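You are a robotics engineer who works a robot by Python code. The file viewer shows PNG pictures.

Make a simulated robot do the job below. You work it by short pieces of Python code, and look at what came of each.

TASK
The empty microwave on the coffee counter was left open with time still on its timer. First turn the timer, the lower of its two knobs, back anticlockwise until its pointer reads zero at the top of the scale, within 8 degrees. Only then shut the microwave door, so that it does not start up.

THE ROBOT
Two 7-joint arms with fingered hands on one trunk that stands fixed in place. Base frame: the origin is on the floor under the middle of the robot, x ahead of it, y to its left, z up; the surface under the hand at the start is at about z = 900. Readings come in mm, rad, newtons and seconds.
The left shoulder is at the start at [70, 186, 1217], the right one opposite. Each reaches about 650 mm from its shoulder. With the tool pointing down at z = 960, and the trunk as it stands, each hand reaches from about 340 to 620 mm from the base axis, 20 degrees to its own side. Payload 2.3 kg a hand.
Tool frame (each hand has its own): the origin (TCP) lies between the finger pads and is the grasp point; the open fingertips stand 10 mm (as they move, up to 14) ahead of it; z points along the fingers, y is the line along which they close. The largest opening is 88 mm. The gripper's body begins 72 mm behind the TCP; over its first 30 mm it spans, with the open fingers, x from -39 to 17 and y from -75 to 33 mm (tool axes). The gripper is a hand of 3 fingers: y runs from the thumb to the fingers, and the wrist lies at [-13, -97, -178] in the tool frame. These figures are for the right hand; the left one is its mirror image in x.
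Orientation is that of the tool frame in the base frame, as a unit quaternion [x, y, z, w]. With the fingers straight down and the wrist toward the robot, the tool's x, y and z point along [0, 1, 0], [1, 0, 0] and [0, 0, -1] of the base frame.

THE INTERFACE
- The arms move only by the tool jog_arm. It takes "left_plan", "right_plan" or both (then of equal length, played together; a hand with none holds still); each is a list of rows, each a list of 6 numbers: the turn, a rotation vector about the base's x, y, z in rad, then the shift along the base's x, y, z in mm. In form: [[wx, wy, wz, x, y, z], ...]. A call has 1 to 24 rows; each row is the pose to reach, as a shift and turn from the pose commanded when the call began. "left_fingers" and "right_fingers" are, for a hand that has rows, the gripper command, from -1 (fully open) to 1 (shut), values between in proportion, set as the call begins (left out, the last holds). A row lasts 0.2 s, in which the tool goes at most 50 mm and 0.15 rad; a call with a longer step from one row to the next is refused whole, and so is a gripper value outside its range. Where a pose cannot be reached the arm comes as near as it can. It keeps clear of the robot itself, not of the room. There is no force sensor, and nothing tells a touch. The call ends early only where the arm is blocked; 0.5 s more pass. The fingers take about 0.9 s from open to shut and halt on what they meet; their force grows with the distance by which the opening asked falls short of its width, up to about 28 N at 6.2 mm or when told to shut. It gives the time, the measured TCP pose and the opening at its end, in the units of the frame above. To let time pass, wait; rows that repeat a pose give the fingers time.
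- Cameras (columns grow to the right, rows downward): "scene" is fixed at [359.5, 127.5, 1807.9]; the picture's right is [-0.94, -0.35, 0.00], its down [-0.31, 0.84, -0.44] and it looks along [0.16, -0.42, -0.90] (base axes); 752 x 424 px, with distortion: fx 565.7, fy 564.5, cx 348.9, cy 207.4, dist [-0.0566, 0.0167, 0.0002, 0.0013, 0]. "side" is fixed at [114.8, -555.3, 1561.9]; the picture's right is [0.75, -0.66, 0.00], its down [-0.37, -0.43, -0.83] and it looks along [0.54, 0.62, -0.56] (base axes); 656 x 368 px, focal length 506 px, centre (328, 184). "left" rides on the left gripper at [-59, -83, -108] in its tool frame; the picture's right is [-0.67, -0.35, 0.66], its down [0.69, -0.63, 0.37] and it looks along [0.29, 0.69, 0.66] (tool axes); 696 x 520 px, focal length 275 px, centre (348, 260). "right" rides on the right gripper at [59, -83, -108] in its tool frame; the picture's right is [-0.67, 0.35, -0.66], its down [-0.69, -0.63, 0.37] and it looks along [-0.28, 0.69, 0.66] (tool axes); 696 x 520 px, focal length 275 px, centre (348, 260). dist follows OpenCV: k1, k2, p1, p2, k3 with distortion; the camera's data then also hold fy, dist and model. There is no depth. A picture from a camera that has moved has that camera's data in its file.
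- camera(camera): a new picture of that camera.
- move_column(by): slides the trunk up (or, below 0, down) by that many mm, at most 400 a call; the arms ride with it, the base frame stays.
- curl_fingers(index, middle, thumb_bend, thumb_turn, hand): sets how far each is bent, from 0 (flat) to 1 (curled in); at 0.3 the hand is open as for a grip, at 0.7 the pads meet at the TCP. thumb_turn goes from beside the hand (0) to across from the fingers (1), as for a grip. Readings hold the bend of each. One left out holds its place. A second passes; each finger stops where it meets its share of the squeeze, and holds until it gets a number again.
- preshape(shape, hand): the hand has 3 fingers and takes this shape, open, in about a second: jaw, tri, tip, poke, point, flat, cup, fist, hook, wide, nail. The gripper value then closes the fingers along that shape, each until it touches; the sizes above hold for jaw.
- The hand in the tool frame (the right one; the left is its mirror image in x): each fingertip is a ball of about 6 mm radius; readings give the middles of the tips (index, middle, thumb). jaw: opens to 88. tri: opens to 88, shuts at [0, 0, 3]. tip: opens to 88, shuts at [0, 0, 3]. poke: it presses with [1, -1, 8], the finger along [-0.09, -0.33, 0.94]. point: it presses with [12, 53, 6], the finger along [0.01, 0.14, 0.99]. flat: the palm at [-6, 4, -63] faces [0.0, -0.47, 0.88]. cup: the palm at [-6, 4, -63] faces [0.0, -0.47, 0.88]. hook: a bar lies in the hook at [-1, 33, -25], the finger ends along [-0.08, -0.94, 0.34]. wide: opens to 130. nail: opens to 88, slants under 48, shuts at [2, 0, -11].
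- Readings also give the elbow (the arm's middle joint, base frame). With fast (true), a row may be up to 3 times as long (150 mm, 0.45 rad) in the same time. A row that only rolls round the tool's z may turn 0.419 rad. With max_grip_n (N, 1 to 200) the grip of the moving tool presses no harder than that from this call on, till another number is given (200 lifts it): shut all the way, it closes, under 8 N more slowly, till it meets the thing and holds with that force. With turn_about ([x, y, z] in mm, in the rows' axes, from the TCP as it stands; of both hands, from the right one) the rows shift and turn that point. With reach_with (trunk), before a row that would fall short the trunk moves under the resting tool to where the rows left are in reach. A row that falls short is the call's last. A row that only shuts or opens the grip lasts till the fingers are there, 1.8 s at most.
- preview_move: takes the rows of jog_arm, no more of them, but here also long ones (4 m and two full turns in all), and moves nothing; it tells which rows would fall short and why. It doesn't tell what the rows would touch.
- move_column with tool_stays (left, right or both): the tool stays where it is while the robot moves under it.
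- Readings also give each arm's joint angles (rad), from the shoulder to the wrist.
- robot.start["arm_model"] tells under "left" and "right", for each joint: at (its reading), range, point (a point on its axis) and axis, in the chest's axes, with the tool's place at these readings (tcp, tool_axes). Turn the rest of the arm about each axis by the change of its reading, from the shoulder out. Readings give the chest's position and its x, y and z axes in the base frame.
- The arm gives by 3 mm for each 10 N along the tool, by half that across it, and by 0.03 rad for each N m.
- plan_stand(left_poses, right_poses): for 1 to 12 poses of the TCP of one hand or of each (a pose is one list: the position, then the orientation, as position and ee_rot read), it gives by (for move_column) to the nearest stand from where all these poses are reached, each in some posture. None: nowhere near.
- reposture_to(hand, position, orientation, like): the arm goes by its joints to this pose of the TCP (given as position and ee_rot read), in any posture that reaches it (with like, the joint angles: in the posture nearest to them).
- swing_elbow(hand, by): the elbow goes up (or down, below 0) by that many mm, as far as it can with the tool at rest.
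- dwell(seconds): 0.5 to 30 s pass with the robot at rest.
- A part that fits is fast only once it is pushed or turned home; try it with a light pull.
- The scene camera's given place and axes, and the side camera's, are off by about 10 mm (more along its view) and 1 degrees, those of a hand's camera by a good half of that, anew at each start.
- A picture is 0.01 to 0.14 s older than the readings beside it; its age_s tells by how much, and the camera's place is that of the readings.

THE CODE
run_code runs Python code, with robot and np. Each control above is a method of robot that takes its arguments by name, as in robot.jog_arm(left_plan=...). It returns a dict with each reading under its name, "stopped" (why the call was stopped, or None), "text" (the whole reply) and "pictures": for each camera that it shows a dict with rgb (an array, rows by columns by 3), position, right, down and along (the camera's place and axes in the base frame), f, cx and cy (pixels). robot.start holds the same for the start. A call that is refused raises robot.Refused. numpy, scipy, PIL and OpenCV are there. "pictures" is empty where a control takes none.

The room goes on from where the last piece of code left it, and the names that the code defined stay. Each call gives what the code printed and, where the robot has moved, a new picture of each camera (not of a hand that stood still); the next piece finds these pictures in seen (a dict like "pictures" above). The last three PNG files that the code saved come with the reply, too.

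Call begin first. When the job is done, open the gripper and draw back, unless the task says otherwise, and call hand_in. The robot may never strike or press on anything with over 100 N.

Request:
begin()

```text
The code runs in /workdir/runs/start0.
time_s: 0.0
left_position: [379.9, 42.8, 1135.6]
left_ee_rot: [0.707, 0.708, 0.0, 0.0]
left_gripper_width: 87.4
left_shape: jaw
left_bend: [0.3, 0.3, 0.3, 0.97]
left_fingertips: [[-5.3, 49.8, 2.8], [8.8, 50.1, 2.8], [0.3, -50.0, 0.7]]
left_joint angles: [2.471, 0.36, 1.077, 2.073, 1.593, 1.107, -1.492]
left_elbow: [217.3, 248.5, 1385.7]
right_position: [329.5, -271.0, 1160.6]
right_ee_rot: [0.707, 0.707, 0.0, -0.001]
right_gripper_width: 87.5
right_shape: jaw
right_bend: [0.3, 0.3, 0.3, 0.97]
right_fingertips: [[4.9, 48.7, 2.0], [-8.9, 49.4, 3.5], [0.1, -49.0, 0.9]]
right_joint angles: [2.948, 1.511, 0.831, 2.311, -1.55, -1.536, 0.784]
right_elbow: [91.0, -415.7, 1242.7]
trunk travel left (down, up): [-775.0, 65.0]
chest position: [5.1, -2.4, 1217.8]
chest axes: [[1.0, 0.0, -0.0034], [0.0, 1.0, 0.0019], [0.0034, -0.0019, 1.0]]
at 0 s; pictures: scene, right, left, side
```

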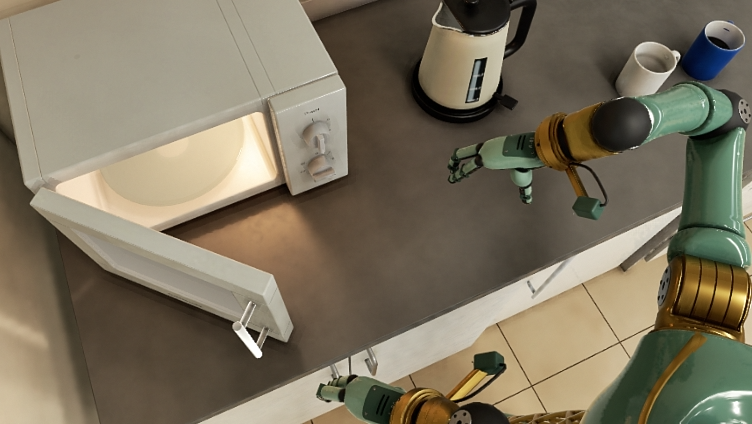

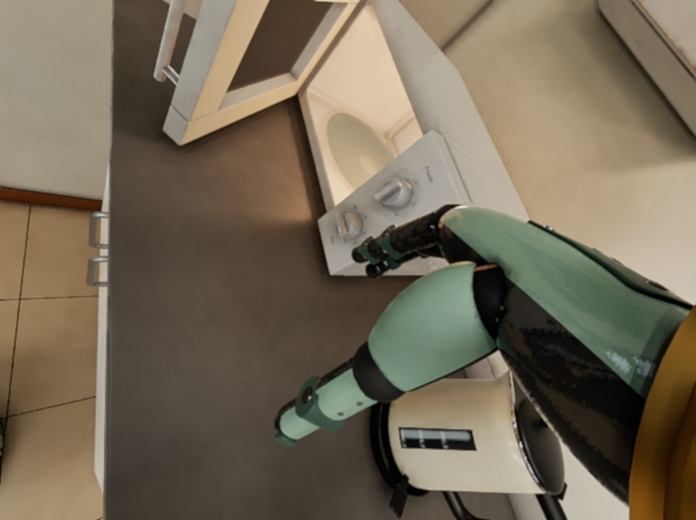

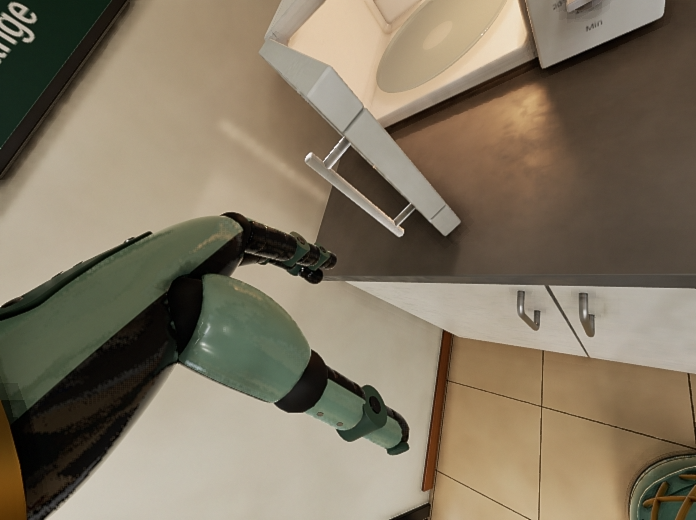

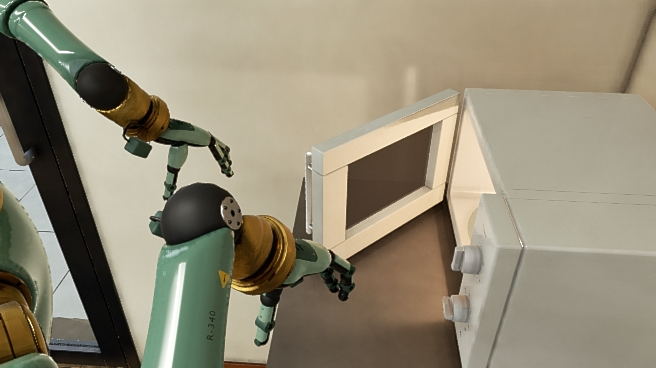

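```python
import numpy as np, cv2
from PIL import Image
s=robot.start
print(s.keys())
for k,p in s['pictures'].items():
    print(k,{a:(b if a!='rgb' else b.shape) for a,b in p.items()})
print(s['arm_model'])
def crop(p,box,sc,name):
    im=Image.fromarray(p['rgb']).crop(box)
    im=im.resize((im.width*sc,im.height*sc),Image.BICUBIC); im.save(name)
P=s['pictures']
crop(P['scene'],(260,70,380,210),7,'a.png')
crop(P['right'],(300,120,480,290),6,'b.png')
crop(P['side'],(420,180,560,368),5,'c.png')
```

```text
dict_keys(['stopped', 'text', 'time_s', 'left_position', 'left_ee_rot', 'left_gripper_width', 'left_shape', 'left_bend', 'left_fingertips', 'left_joint angles', 'left_elbow', 'right_position', 'right_ee_rot', 'right_gripper_width', 'right_shape', 'right_bend', 'right_fingertips', 'right_joint angles', 'right_elbow', 'trunk travel left (down, up)', 'chest position', 'chest axes', 'pictures', 'arm_model'])
scene {'position': array([ 359.5,  127.5, 1807.9]), 'right': array([-0.9365, -0.3507,  0.    ]), 'down': array([-0.3141,  0.8387, -0.4448]), 'along': array([ 0.156 , -0.4166, -0.8956]), 'f': 565.7, 'cx': 348.9, 'cy': 207.4, 'fy': 564.5, 'dist': array([-0.0566,  0.0167,  0.0002,  0.0013,  0.    ]), 'model': 'radial', 'age_s': 0.026, 'rgb': (424, 752, 3)}
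right {'position': array([ 246.3, -211.8, 1267.6]), 'right': array([ 0.3501, -0.6704,  0.6542]), 'down': array([-0.6293, -0.6856, -0.366 ]), 'along': array([ 0.6939, -0.2836, -0.6619]), 'f': 274.7, 'cx': 348.0, 'cy': 260.0, 'age_s': 0.031, 'rgb': (520, 696, 3)}
left {'position': array([ 297.3,  -15. , 1243.2]), 'right': array([-0.3497, -0.6698, -0.6551]), 'down': array([-0.6295,  0.6858, -0.3652]), 'along': array([ 0.6938,  0.2847, -0.6614]), 'f': 274.7, 'cx': 348.0, 'cy': 260.0, 'age_s': 0.051, 'rgb': (520, 696, 3)}
side {'position': array([ 114.8, -555.3, 1561.9]), 'right': array([ 0.754 , -0.6569,  0.    ]), 'down': array([-0.3708, -0.4257, -0.8254]), 'along': array([ 0.5422,  0.6224, -0.5645]), 'f': 505.5, 'cx': 328.0, 'cy': 184.0, 'age_s': 0.035, 'rgb': (368, 656, 3)}
{'left': {'at': [2.47121, 0.35901, 1.07617, 2.0731, 1.59383, 1.10567, -1.49138], 'range': [[-1.15192, 2.96706], [-0.40143, 2.56563], [-2.56563, 2.56563], [0.03491, 2.51327], [-2.86234, 2.86234], [-2.00713, 2.00713], [-3.00197, 3.00197]], 'point': [[65.8, 134.6, -0.3], [65.8, 188.3, -0.4], [105.6, 212.5, 50.0], [211.3, 250.0, 166.6], [243.9, 187.7, 154.1], [274.8, 59.6, 97.0], [308.2, 59.4, 53.3]], 'axis': [[0.0, -1.0, 0.0019], [-0.7857, 0.0012, 0.6186], [-0.5792, -0.3527, -0.7349], [0.5883, 0.4432, -0.6764], [-0.2157, 0.8921, 0.397], [0.7927, -0.0774, 0.6047], [-0.6063, 0.0023, 0.7952]], 'slides': [False, False, False, False, False, False, False], 'tcp': [372.7, 46.4, -80.2], 'tool_axes': [[-0.0001, 1.0, -0.003], [1.0, 0.0001, 0.0057], [0.0057, -0.003, -1.0]]}, 'right': {'at': [2.94699, 1.51128, 0.8313, 2.31134, -1.55073, -1.53554, 0.78365], 'range': [[-1.15192, 2.96706], [-0.40143, 2.56563], [-2.56563, 2.56563], [0.03491, 2.51327], [-2.86234, 2.86234], [-2.00713, 2.00713], [-3.00197, 3.00197]], 'point':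 [[65.8, -129.9, 0.2], [65.8, -183.6, 0.3], [66.6, -252.1, 4.4], [86.9, -410.9, 27.8], [139.0, -379.4, 65.1], [222.9, -278.0, 122.4], [256.3, -278.1, 78.7]], 'axis': [[0.0, -1.0, 0.0019], [0.9818, -0.0004, -0.19], [0.0113, -0.9981, 0.0603], [-0.5975, 0.0416, 0.8008], [0.5842, 0.7066, 0.3992], [0.5612, -0.707, 0.4303], [0.6066, -0.0024, -0.795]], 'slides': [False, False, False, False, False, False, False], 'tcp': [320.8, -265.8, -54.9], 'tool_axes': [[0.0, 1.0, -0.003], [1.0, 0.0, 0.0059], [0.0059, -0.003, -1.0]]}}
at 0 s; pictures: a.png, b.png, c.png
```

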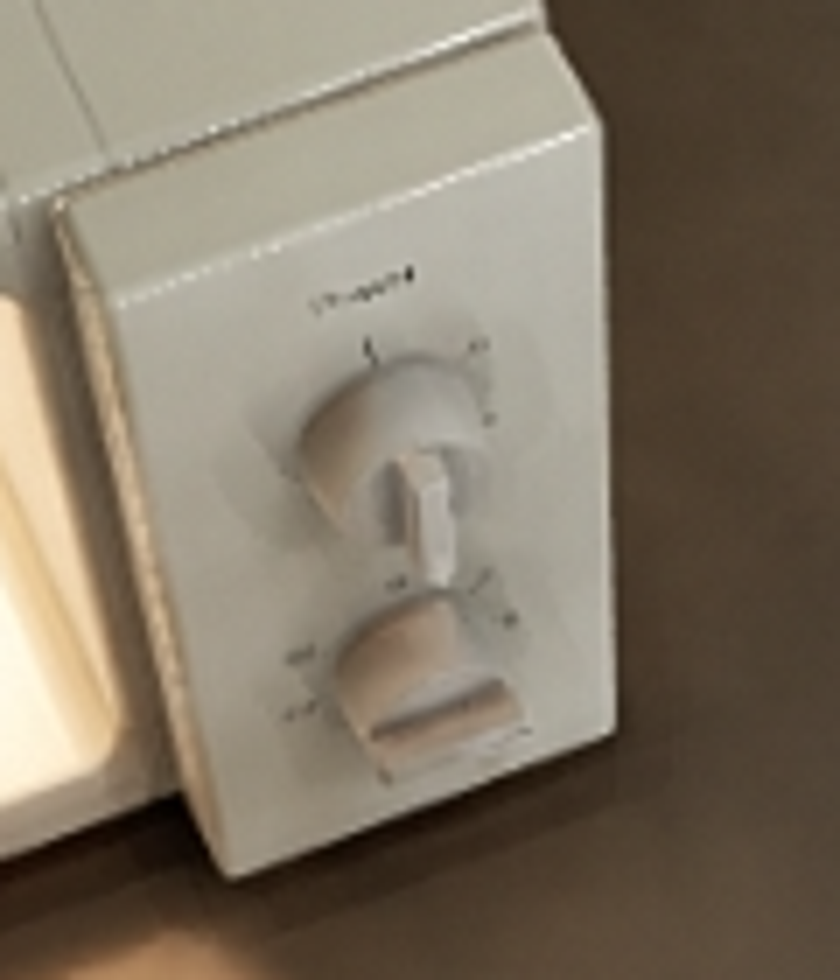

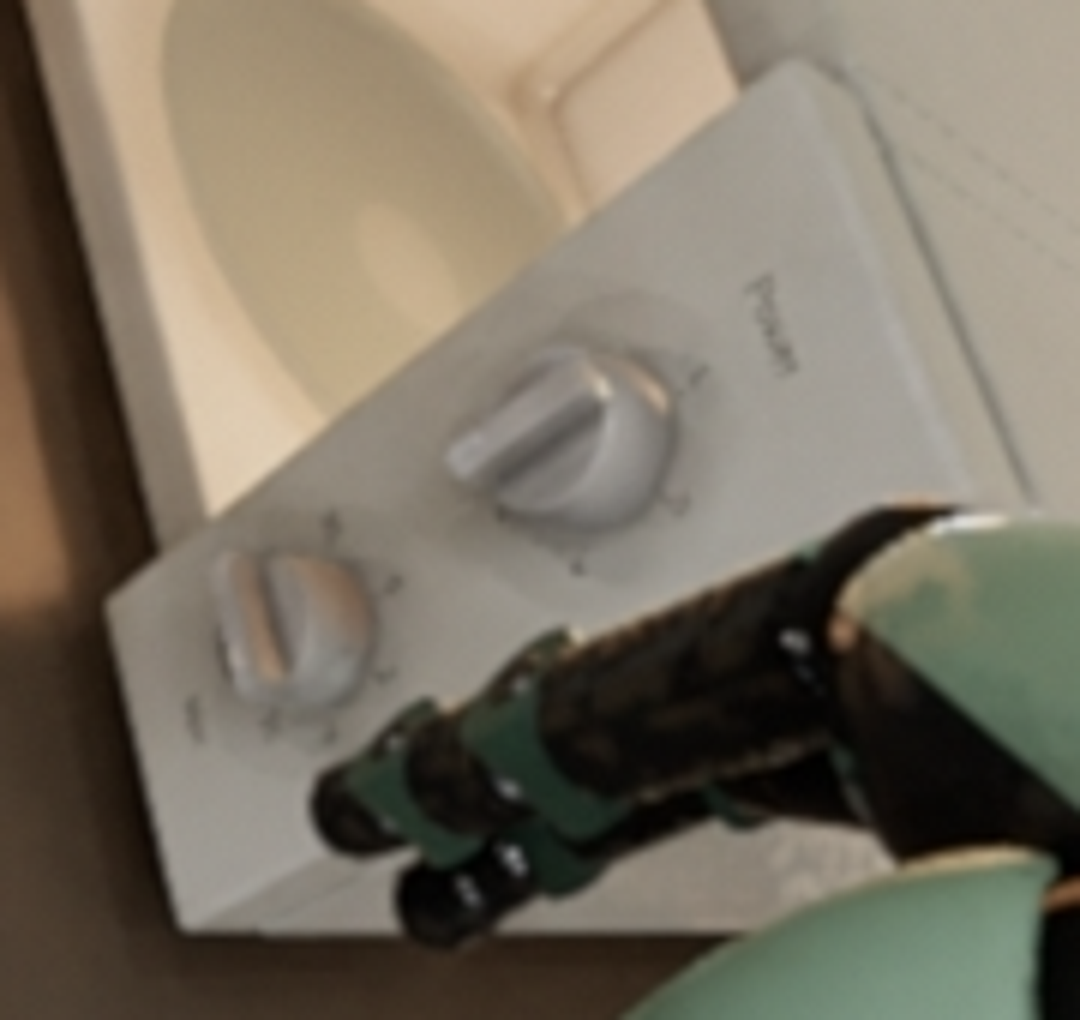

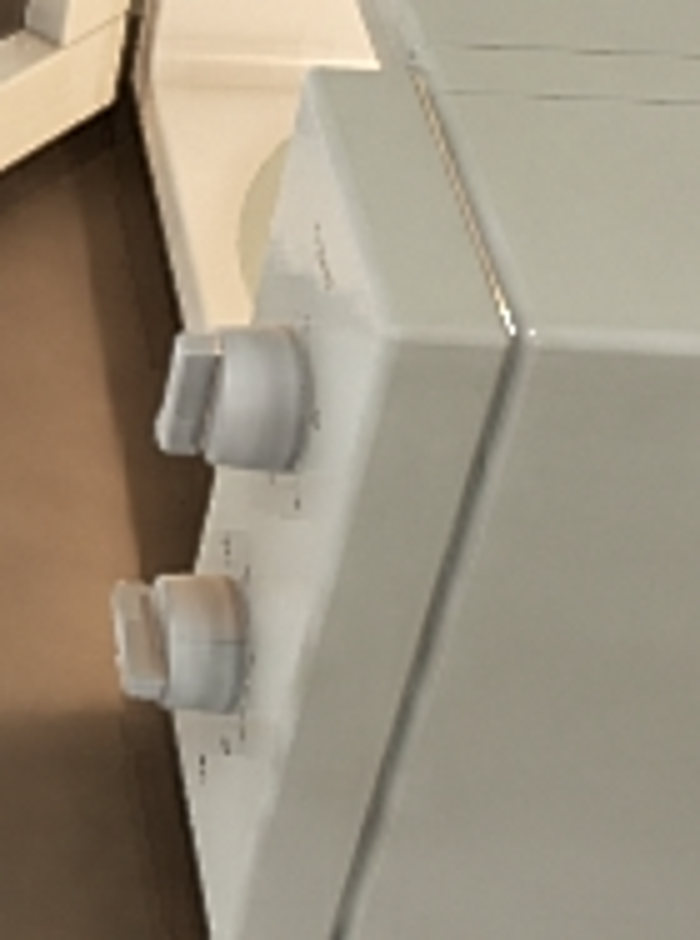

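```python
from scipy.spatial.transform import Rotation as Rot
def ray(p,u,v):
    fy=p.get('fy',p['f'])
    if 'dist' in p and p['dist'] is not None:
        K=np.array([[p['f'],0,p['cx']],[0,fy,p['cy']],[0,0,1.]])
        x,y=cv2.undistortPoints(np.array([[[u,v]]],float),K,np.array(p['dist']))[0,0]
    else: x,y=(u-p['cx'])/p['f'],(v-p['cy'])/fy
    d=np.array(p['along'])+x*np.array(p['right'])+y*np.array(p['down'])
    return np.array(p['position'],float),d/np.linalg.norm(d)
def proj(p,X):
    d=np.array(X,float)-p['position']; z=d@p['along']; x=d@p['right']/z; y=d@p['down']/z
    if 'dist' in p and p['dist'] is not None:
        k=p['dist']; r2=x*x+y*y; f=1+k[0]*r2+k[1]*r2*r2
        x,y=x*f+2*k[2]*x*y+k[3]*(r2+2*x*x), y*f+k[2]*(r2+2*y*y)+2*k[3]*x*y
    return np.array([p['cx']+p['f']*x,p['cy']+p.get('fy',p['f'])*y])
def tri(obs):
    A=np.zeros((3,3));b=np.zeros(3);rs=[]
    for p,u,v in obs:
        o,d=ray(p,u,v);M=np.eye(3)-np.outer(d,d);A+=M;b+=M@o;rs.append((o,M))
    X=np.linalg.solve(A,b)
    return X.round(1),[round(float(np.linalg.norm(M@(X-o))),1) for o,M in rs]
S,R_,L_,D=P['scene'],P['right'],P['left'],P['side']
print('BL',tri([(S,293.1,195.7),(R_,317.5,220),(L_,541,68)]))
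print('BR',tri([(S,347.9,174.3),(R_,330.5,275.3),(L_,663,17)]))
print('TL',tri([(S,276.4,113.3),(R_,433.3,130),(D,482,194)]))
print('TR',tri([(S,345.7,87.9),(D,497,247)]))
print('timer bar',tri([(S,260+455/7,70+750/7),(R_,300+230/6,120+625/6),(D,420+120/5,180+640/5)]))
print('power bar',tri([(S,260+435/7,70+535/7),(R_,300+515/6,120+415/6),(D,420+168/5,180+390/5)]))
print('handle top',tri([(S,237,326),(L_,309,158),(D,309,154)]))
print('handle bot',tri([(S,258,355),(L_,400,234),(R_,159,78)]))
print('door top out corner',tri([(S,264,293),(L_,308,98),(D,312,148)]))
print('door top in corner',tri([(S,273,275),(L_,330,67),(D,323,152)]))
print('door bottom in',tri([(S,293,326),(L_,461,222),(R_,180,145)]))
print('door bottom out',tri([(S,287,342),(L_,445,237),(R_,163,129)]))
print('hinge top out',tri([(S,30,204),(L_,260,52),(D,448,89)]))
print('hinge top in',tri([(S,42,187),(D,459,93)]))
```

```text
BL (array([ 615.8, -263.4,  930. ]), [5.9, 2.6, 8.0])
BR (array([ 542.7, -340. ,  926.9]), [6.0, 3.4, 7.3])
TL (array([ 621.8, -273. , 1170. ]), [6.5, 4.0, 7.8])
TR (array([ 546. , -349.1, 1170.4]), [5.9, 5.9])
timer bar (array([ 561.1, -285.6, 1005.1]), [5.8, 3.4, 7.0])
power bar (array([ 561.7, -284.8, 1100.6]), [6.6, 3.5, 7.5])
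handle top (array([ 555.9,   12.1, 1128.9]), [6.9, 6.0, 8.8])
handle bot (array([549.4,  13.3, 964.8]), [3.2, 6.3, 4.5])
door top out corner (array([ 531.9,  -27. , 1168.6]), [7.2, 7.4, 7.9])
door top in corner (array([ 532. ,  -52.1, 1170.3]), [8.2, 6.0, 8.8])
door bottom in (array([525.2, -52.4, 925.6]), [4.1, 6.7, 3.8])
door bottom out (array([524.1, -25.4, 926.6]), [4.2, 7.2, 4.5])
hinge top out (array([ 866.3,  -29.4, 1166.6]), [5.7, 5.6, 7.0])
hinge top in (array([ 861.6,  -59.7, 1170.8]), [5.2, 5.2])
at 0 s; pictures: none, as the robot has not moved
```

```python
last=dict(s)
def pose(h,r=None):
    r=r or last
    return np.array(r[h+'_position'],float),Rot.from_quat(r[h+'_ee_rot'])
cmd={h:pose(h) for h in ('left','right')}
yaw=np.radians(45.5)
def frame(yaw):
    Lf=np.array([np.cos(yaw),np.sin(yaw),0]); N=np.array([np.sin(yaw),-np.cos(yaw),0]); return Lf,N
Lf,N=frame(yaw); U=np.array([0,0,1.])
K0=np.array([561.1,-285.6,1005.1])
def Rphi(phi):
    a=np.radians(phi); y=-np.cos(a)*U+np.sin(a)*Lf
    return Rot.from_matrix(np.c_[np.cross(y,N),y,N])
def rows_to(h,wps,step=40,rstep=0.13):
    p0,R0=cmd[h]; rows=[]; pa,Ra=p0,R0
    for pb,Rb in wps:
        pb=np.array(pb,float); w=(Rb*Ra.inv()).as_rotvec()
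        n=max(1,int(np.ceil(max(np.linalg.norm(pb-pa)/step,np.linalg.norm(w)/rstep))))
        for i in range(1,n+1):
            t=i/n; R=Rot.from_rotvec(w*t)*Ra; p=pa+(pb-pa)*t
            rows.append([float(x) for x in np.r_[(R*R0.inv()).as_rotvec(),p-p0]])
        pa,Ra=pb,Rb
    return rows
def show(r,h):
    print(r['time_s'],'stopped',r['stopped'],'pos',r[h+'_position'],'q',r[h+'_ee_rot'],'w',r[h+'_gripper_width'],'\n  joints',r[h+'_joint angles'],'elbow',r[h+'_elbow'],'chest',r['chest position'])
def go(h,wps,step=40,rstep=0.13,fingers=None,**kw):
    global last
    rows=rows_to(h,wps,step,rstep)
    assert len(rows)<=24,len(rows)
    a={h+'_plan':rows}; a.update(kw)
    if fingers is not None: a[h+'_fingers']=fingers
    r=robot.jog_arm(**a); last=r
    cmd[h]=(np.array(wps[-1][0],float),wps[-1][1])
    p,R=pose(h,r); e=p-cmd[h][0]; er=np.degrees((R*cmd[h][1].inv()).as_rotvec())
    show(r,h); print('  err',e.round(1),er.round(1))
    if r['stopped']: print(r['text']); cmd[h]=(p,R)
    return r
def prev(h,wps,step=40,rstep=0.13):
    r=robot.preview_move(**{h+'_plan':rows_to(h,wps,step,rstep)}); print(r['text']); return r
r=prev('right',[(K0-90*N+20*U,Rphi(45))])
r=prev('right',[(K0-90*N+20*U,Rphi(45)),(K0,Rphi(70)),(K0,Rphi(-30))],200,0.3)
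for ph in (90,70,45,20,0,-20,-40):
    print(ph,robot.plan_stand(right_poses=[[float(x) for x in np.r_[K0+10*N,Rphi(ph).as_quat()]]])['text'])
```

```text
every row is in reach
right fingertips at the last pose, as now bent (base frame): [[518.0, -200.0, 986.0], [526.0, -193.0, 995.0], [471.0, -247.0, 1060.0]]
right hand would fall short: row 11, 12, 13 (row 11: joint 2, 5 at its end (1 is at the shoulder); short by 3.0 mm and 0.209 rad; another posture of the arm reaches the last pose; with reach_with the robot looks for a place from which the rows are in reach)
right fingertips at the last pose, as now bent (base frame): [[540.0, -306.0, 964.0], [549.0, -298.0, 956.0], [577.0, -267.0, 1048.0]]
90 by: -100.0
70 by: 0.0
45 by: 0.0
20 by: -100.0
0 by: -100.0
-20 by: -100.0
-40 by: None
at 0 s; pictures: scene, side
```

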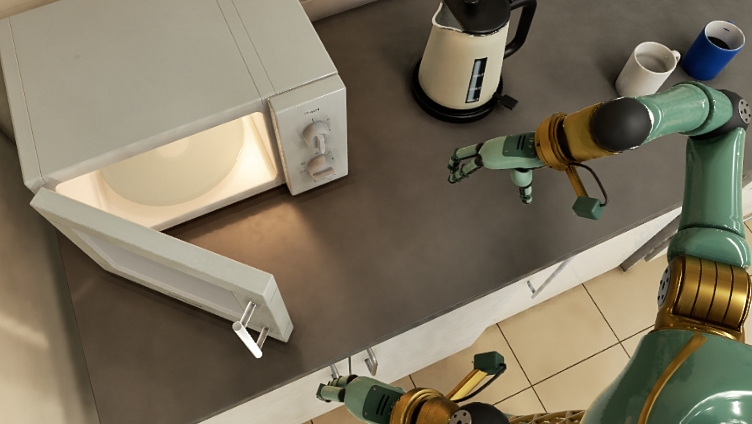

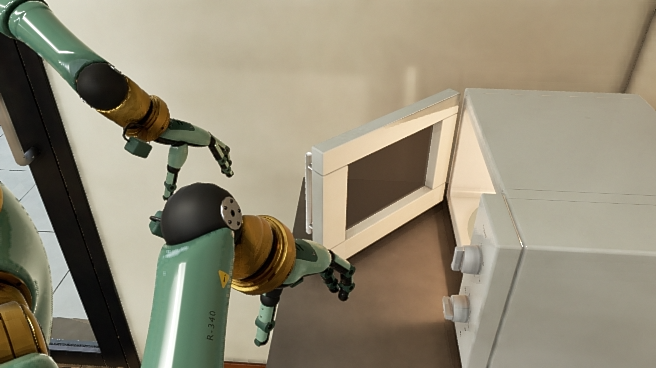

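```python
from scipy.optimize import least_squares
AM=s['arm_model']
def fk(h,q,r=None,dz=0):
    r=r or last; m=AM[h]; R=np.eye(3); t=np.zeros(3); pts=[]
    for i in range(7):
        a=np.array(m['axis'][i]); a=a/np.linalg.norm(a); c=np.array(m['point'][i])
        pts.append(R@c+t)
        Ri=Rot.from_rotvec(a*(q[i]-m['at'][i])).as_matrix()
        t=R@(c-Ri@c)+t; R=R@Ri
    C=np.array(r['chest axes']).T; c0=np.array(r['chest position'])+[0,0,dz]
    p=C@(R@np.array(m['tcp'])+t)+c0; Rt=C@R@np.array(m['tool_axes']).T
    return p,Rot.from_matrix(Rt),np.array([C@x+c0 for x in pts])
print(fk('right',s['right_joint angles'])[0],fk('left',s['left_joint angles'])[0])
def ik(h,p,R,q0,dz=0,wc=0.3):
    rg=np.array(AM[h]['range']); mid=rg.mean(1); hw=(rg[:,1]-rg[:,0])/2
    def f(q):
        pp,RR,_=fk(h,q,dz=dz)
        return np.r_[pp-p,200*(RR*R.inv()).as_rotvec(),wc*((q-mid)/hw)**3*3]
    o=least_squares(f,np.clip(q0,rg[:,0]+1e-3,rg[:,1]-1e-3),bounds=(rg[:,0],rg[:,1]),max_nfev=60)
    return o.x,np.linalg.norm(o.fun[:6])
np.set_printoptions(precision=2,suppress=True,linewidth=170)
for dz in (0,-100,-180):
    q=np.array(s['right_joint angles']); print('dz',dz)
    for ph in (45,90,70,45,20,0,-20):
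        q,e=ik('right',K0+8*N,Rphi(ph),q,dz); pts=fk('right',q,dz=dz)[2]
        print(ph,q,round(e,1),'elbow',pts[3].round(),'wrist',pts[5].round())
```

```text
[ 325.65002921 -268.09936203 1161.46366002] [ 377.70933709   44.3322279  1136.70498437]
dz 0
45 [ 1.87  0.27  0.22  1.49 -2.86 -0.8   0.47] 0.0 elbow [ 289. -242. 1262.] wrist [ 398. -209. 1083.]
90 [ 1.58 -0.18 -0.47  1.41 -2.86 -1.27  1.97] 0.0 elbow [ 298. -155. 1200.] wrist [ 372. -236. 1018.]
70 [ 1.6  -0.38 -0.72  1.5  -2.86 -0.98  1.97] 0.0 elbow [ 289. -115. 1205.] wrist [ 379. -228. 1050.]
45 [ 1.88  0.2   0.14  1.49 -2.85 -0.78  0.57] 0.0 elbow [ 292. -229. 1265.] wrist [ 398. -209. 1083.]
20 [ 1.87  0.19  0.27  1.34 -2.28 -0.72 -0.33] 0.0 elbow [ 294. -222. 1262.] wrist [ 425. -182. 1100.]
0 [ 1.78  0.13  0.37  1.13 -1.91 -0.86 -0.97] 0.0 elbow [ 298. -207. 1243.] wrist [ 449. -158. 1102.]
-20 [ 1.61  0.05  0.46  0.8  -1.76 -1.1  -1.49] 0.0 elbow [ 301. -187. 1206.] wrist [ 471. -134. 1092.]
dz -100
45 [ 2.07  0.63  0.64  1.67 -2.63 -0.87 -0.24] 0.0 elbow [ 249. -310. 1194.] wrist [ 398. -209. 1083.]
90 [ 1.86 -0.4  -0.65  1.71 -2.86 -1.16  2.21] 6.8 elbow [ 283. -110. 1161.] wrist [ 374. -230. 1011.]
70 [ 2.1  -0.25 -0.32  1.7  -2.86 -0.87  1.54] 22.3 elbow [ 275. -137. 1211.] wrist [ 387. -201. 1042.]
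45 [ 2.21  0.4   0.32  1.67 -2.63 -0.73  0.1 ] 0.0 elbow [ 255. -269. 1227.] wrist [ 398. -209. 1083.]
20 [ 2.17  0.3   0.39  1.49 -2.05 -0.77 -0.69] 0.0 elbow [ 265. -245. 1225.] wrist [ 425. -182. 1100.]
0 [ 2.08  0.22  0.46  1.29 -1.78 -0.97 -1.2 ] 0.0 elbow [ 278. -225. 1209.] wrist [ 449. -158. 1102.]
-20 [ 1.95  0.11  0.49  1.04 -1.66 -1.18 -1.6 ] 0.0 elbow [ 291. -200. 1183.] wrist [ 471. -134. 1092.]
dz -180
45 [ 2.25  0.69  0.75  1.66 -2.33 -0.88 -0.58] 0.0 elbow [ 227. -319. 1143.] wrist [ 398. -209. 1083.]
90 [ 0.88  0.88  2.57  1.81 -2.86 -0.87 -0.76] 28.2 elbow [ 203. -354.  954.] wrist [ 371. -260. 1045.]
70 [ 1.79  0.98  1.34  1.79 -2.84 -0.95 -0.34] 0.0 elbow [ 215. -363. 1064.] wrist [ 379. -228. 1050.]
45 [ 2.17  0.75  0.9   1.66 -2.36 -0.95 -0.67] 0.0 elbow [ 228. -328. 1127.] wrist [ 398. -209. 1083.]
20 [ 2.29  0.45  0.64  1.45 -1.9  -0.96 -1.08] 0.0 elbow [ 243. -272. 1163.] wrist [ 425. -182. 1100.]
0 [ 2.23  0.27  0.57  1.25 -1.66 -1.09 -1.46] 0.0 elbow [ 260. -235. 1160.] wrist [ 449. -158. 1102.]
-20 [ 2.12  0.12  0.53  1.01 -1.56 -1.27 -1.81] 0.0 elbow [ 276. -202. 1140.] wrist [ 471. -134. 1092.]
at 0 s; pictures: none, as the robot has not moved
```

```python
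def plane(p,u,v,X0,n):
    o,d=ray(p,u,v); return o+d*((np.array(X0)-o)@n)/(d@n)
for uv in [(200,424),(480,297),(752,183),(58,235),(99,424)]: print(plane(S,*uv,[0,0,905],U))
r=go('right',[(K0-100*N+30*U,Rphi(40))],step=25,rstep=0.11)
```

```text
[599.37 129.81 905.  ]
[ 255.07 -213.06  905.  ]
[-169.15 -603.9   905.  ]
[979.36 -61.06 905.  ]
[743.89 186.17 905.  ]
5.2 stopped None pos [486.6, -212.9, 1034.0] q [-0.035, 0.707, -0.517, 0.481] w 87.6 
  joints [2.019, 0.267, 0.487, 2.025, -2.627, -1.267, 0.244] elbow [279.0, -236.8, 1294.7] chest [6.5, -0.1, 1218.1]
  err [-3.2  2.6 -1.1] [0.2 0.  0.3]
at 5 s; pictures: scene, right, side
```

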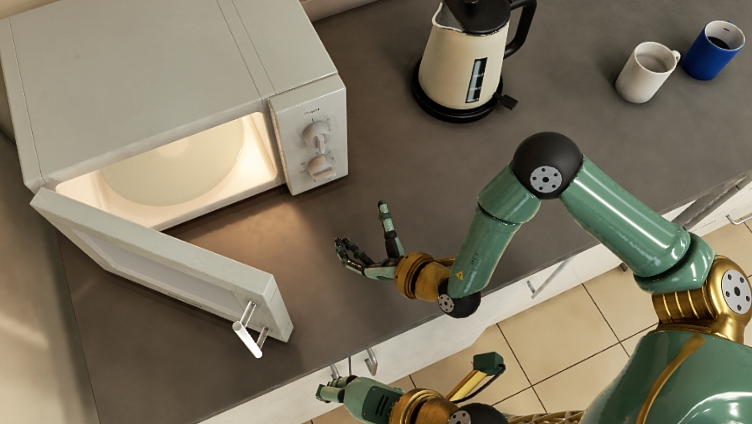

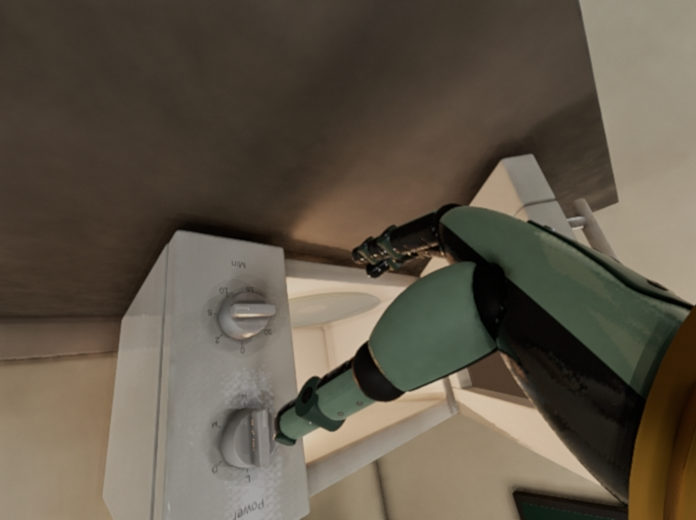

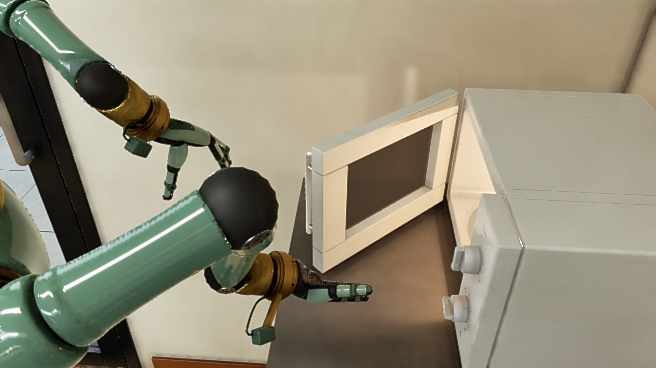

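```python
V1=seen['right']; print({a:b for a,b in V1.items() if a!='rgb'})
def rect(p,C,w=60,h=60,sc=8,name=None,gain=True):
    a=np.arange(-w,w,1/sc); b=np.arange(h,-h,-1/sc); A,B=np.meshgrid(a,b)
    X=np.array(C)+A[...,None]*(-Lf)+B[...,None]*U
    d=X-p['position']; z=d@p['along']; x=d@p['right']/z; y=d@p['down']/z
    if p.get('dist') is not None:
        k=p['dist']; r2=x*x+y*y; f=1+k[0]*r2+k[1]*r2*r2
        x,y=x*f+2*k[2]*x*y+k[3]*(r2+2*x*x), y*f+k[2]*(r2+2*y*y)+2*k[3]*x*y
    im=cv2.remap(p['rgb'],(p['cx']+p['f']*x-0.5).astype('f4'),(p['cy']+p.get('fy',p['f'])*y-0.5).astype('f4'),cv2.INTER_CUBIC)
    if gain:
        lo,hi=np.percentile(im,[0.5,99.7]); im=np.clip((im.astype(float)-lo)/(hi-lo)*255,0,255).astype('u1')
    if name: Image.fromarray(im).save(name)
    return im
rect(V1,K0+30*N+40*U,80,140,4,'a.png')
crop(V1,(190,240,310,380),8,'b.png')
print('BL',tri([(R_,317.5,220),(L_,541,68),(V1,284,248)]))
print('BR',tri([(R_,330.5,275.3),(L_,663,17),(V1,176,230)]))
print('BL',tri([(R_,317.5,220),(V1,284,248)]))
print('BR',tri([(R_,330.5,275.3),(V1,176,230)]))
```

```text
{'position': array([ 339.6, -208.7, 1059.7]), 'right': array([0.04, 0.99, 0.17]), 'down': array([ 0.35, -0.17,  0.92]), 'along': array([ 0.94,  0.02, -0.35]), 'f': 274.7, 'cx': 348.0, 'cy': 260.0, 'age_s': 0.046}
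BL (array([ 631.7, -269.3,  918.5]), [2.3, 4.0, 5.9])
BR (array([ 551.2, -345.2,  921.2]), [0.3, 5.7, 5.7])
BL (array([ 613.7, -267.7,  931.4]), [2.2, 2.2])
BR (array([ 540.2, -341.3,  932.7]), [0.7, 0.7])
at 5 s; pictures: a.png, b.png
```

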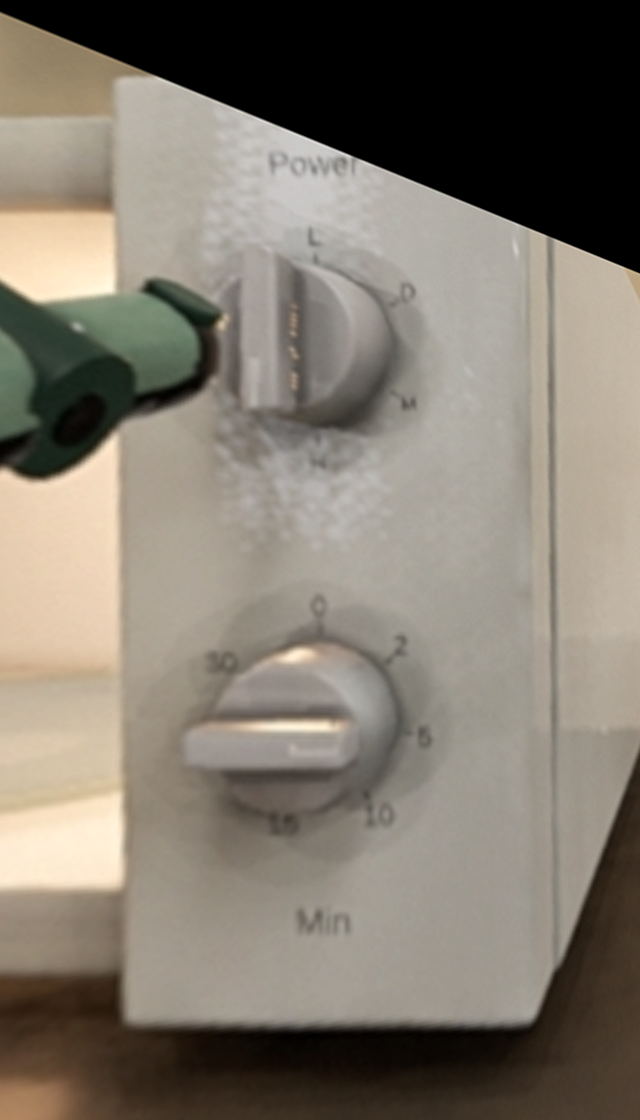

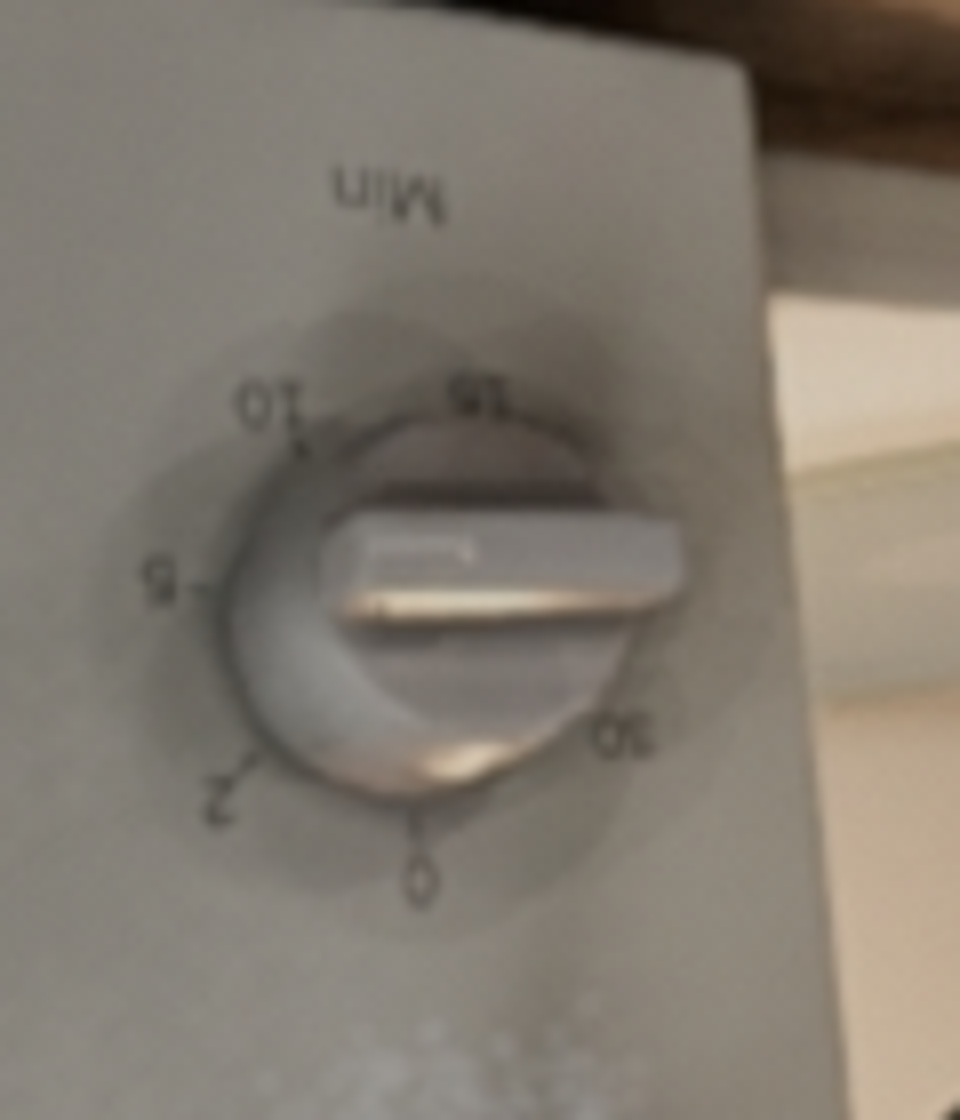

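```python
V1r=last
r=go('left',[(cmd['left'][0]+[-10,70,40],cmd['left'][1])],step=25)
r=robot.move_column(by=-110,tool_stays='right'); last=r; show(r,'right'); print(r['left_position'])
cmd['left']=pose('left'); cmd['right']=pose('right')
r=go('right',[(K0-60*N+75*Lf+10*U,Rphi(40))],step=25,rstep=0.11)
V2r=robot.camera(camera='right'); V2=V2r['pictures']['right']; V2r=last
rect(V2,K0+30*N,60,60,7,'a.png')
```

```text
6.9 stopped None pos [367.9, 113.4, 1177.0] q [0.707, 0.708, 0.0, -0.001] w 87.4 
  joints [2.63, 0.686, 1.056, 2.168, 1.707, 1.199, -1.768] elbow [172.2, 316.9, 1379.8] chest [5.8, 0.3, 1218.9]
  err [-2.   0.6  1.4] [0.1 0.1 0. ]
9.1 stopped None pos [486.0, -212.7, 1034.6] q [-0.035, 0.707, -0.517, 0.481] w 87.6 
  joints [2.435, 0.358, 0.562, 2.126, -2.313, -1.115, -0.045] elbow [229.3, -255.7, 1260.4] chest [3.6, 0.0, 1108.7]
[368.2, 112.8, 1066.6]
10.9 stopped None pos [570.3, -191.8, 1015.0] q [-0.033, 0.707, -0.519, 0.479] w 87.6 
  joints [2.176, 0.19, 0.588, 1.588, -2.222, -0.934, -0.229] elbow [266.5, -215.3, 1219.7] chest [5.1, -0.0, 1106.2]
  err [-0.6 -1.7 -0.1] [ 0.1  0.1 -0.1]
at 11 s; pictures: scene, right, left, side, a.png
```

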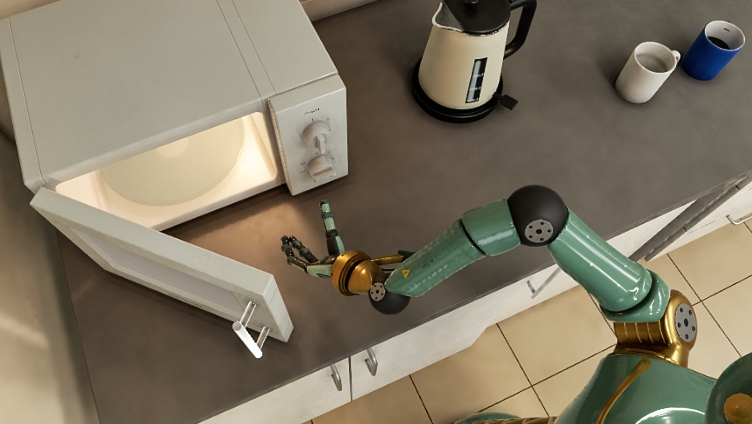

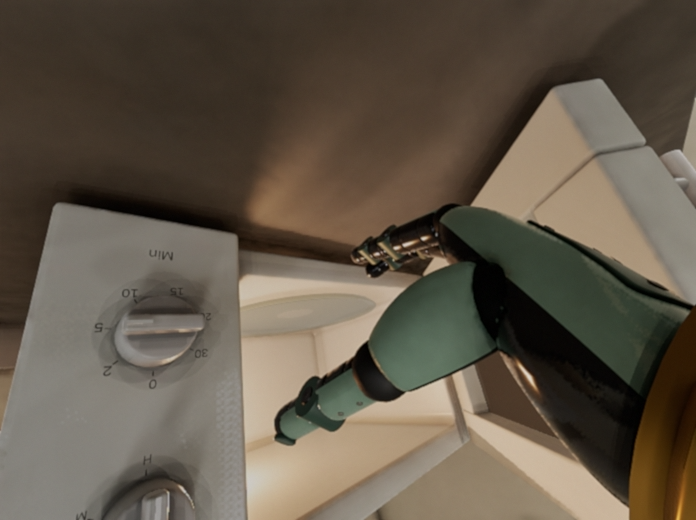

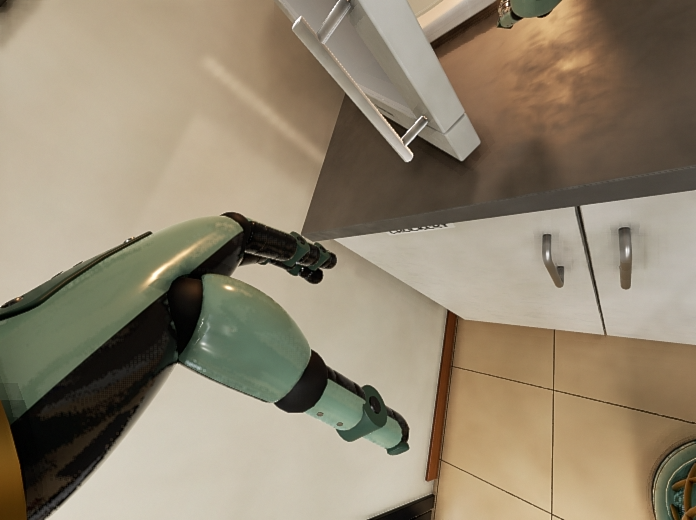

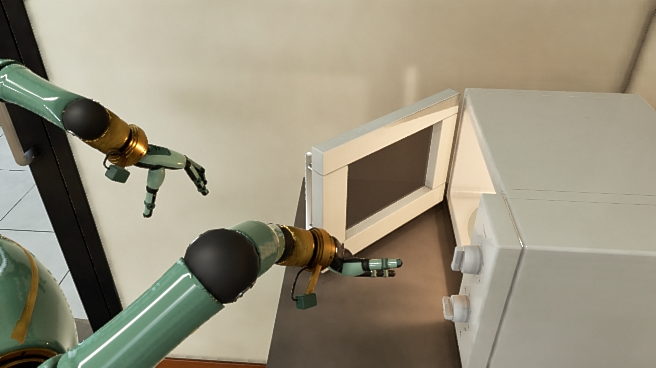

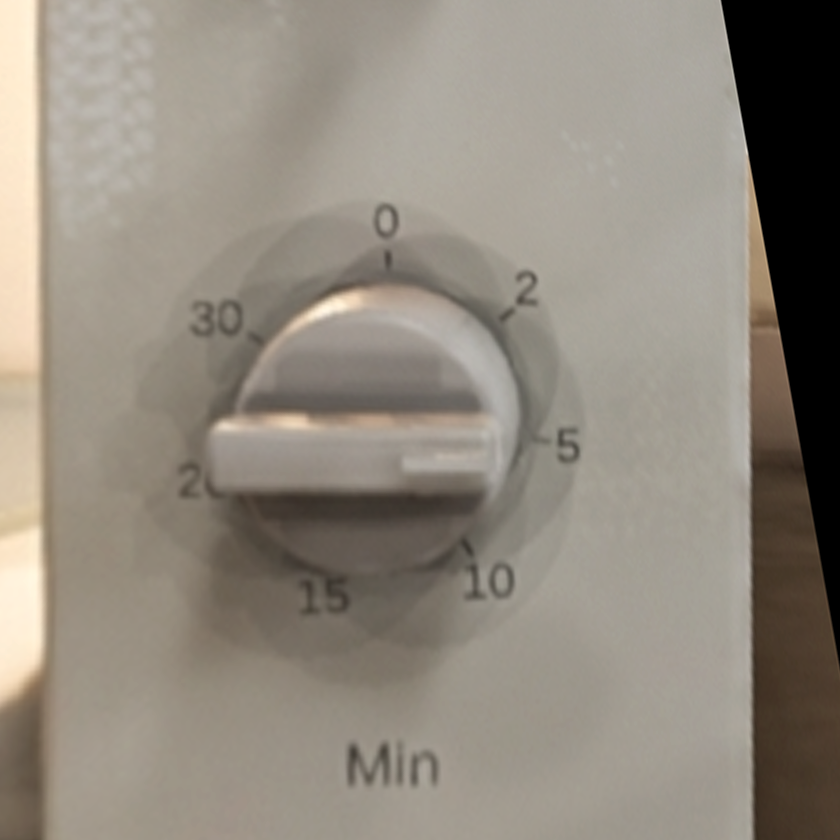

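```python
r=go('right',[(K0-45*N,Rphi(0))],step=25,rstep=0.11)
V3=robot.camera(camera='right')['pictures']['right']; V3r=last
rect(V3,K0+30*N,70,90,5,'a.png')
r=go('right',[(K0-45*N,Rphi(60))],step=25,rstep=0.11)
V4=robot.camera(camera='right')['pictures']['right']; V4r=last
rect(V4,K0+30*N,70,90,5,'b.png')
Image.fromarray(V3['rgb']).save('c.png')
```

```text
12.8 stopped None pos [528.9, -255.5, 1004.9] q [0.274, -0.65, 0.654, -0.272] w 87.6 
  joints [2.244, 0.131, 0.429, 1.583, -1.751, -1.026, -0.993] elbow [262.6, -205.4, 1232.7] chest [4.8, -0.2, 1106.2]
  err [-0.1 -1.4 -0.2] [-0.4  0.  -0.1]
15.3 stopped None pos [529.6, -254.6, 1003.6] q [0.088, 0.701, -0.428, 0.564] w 87.6 
  joints [2.192, 0.607, 0.529, 1.997, -2.868, -1.093, 0.265] elbow [241.3, -307.0, 1204.4] chest [3.8, -1.3, 1106.6]
  err [ 0.6 -0.5 -1.5] [-0.1 -0.1  0.2]
at 15 s; pictures: scene, right, side, a.png, b.png, c.png
```

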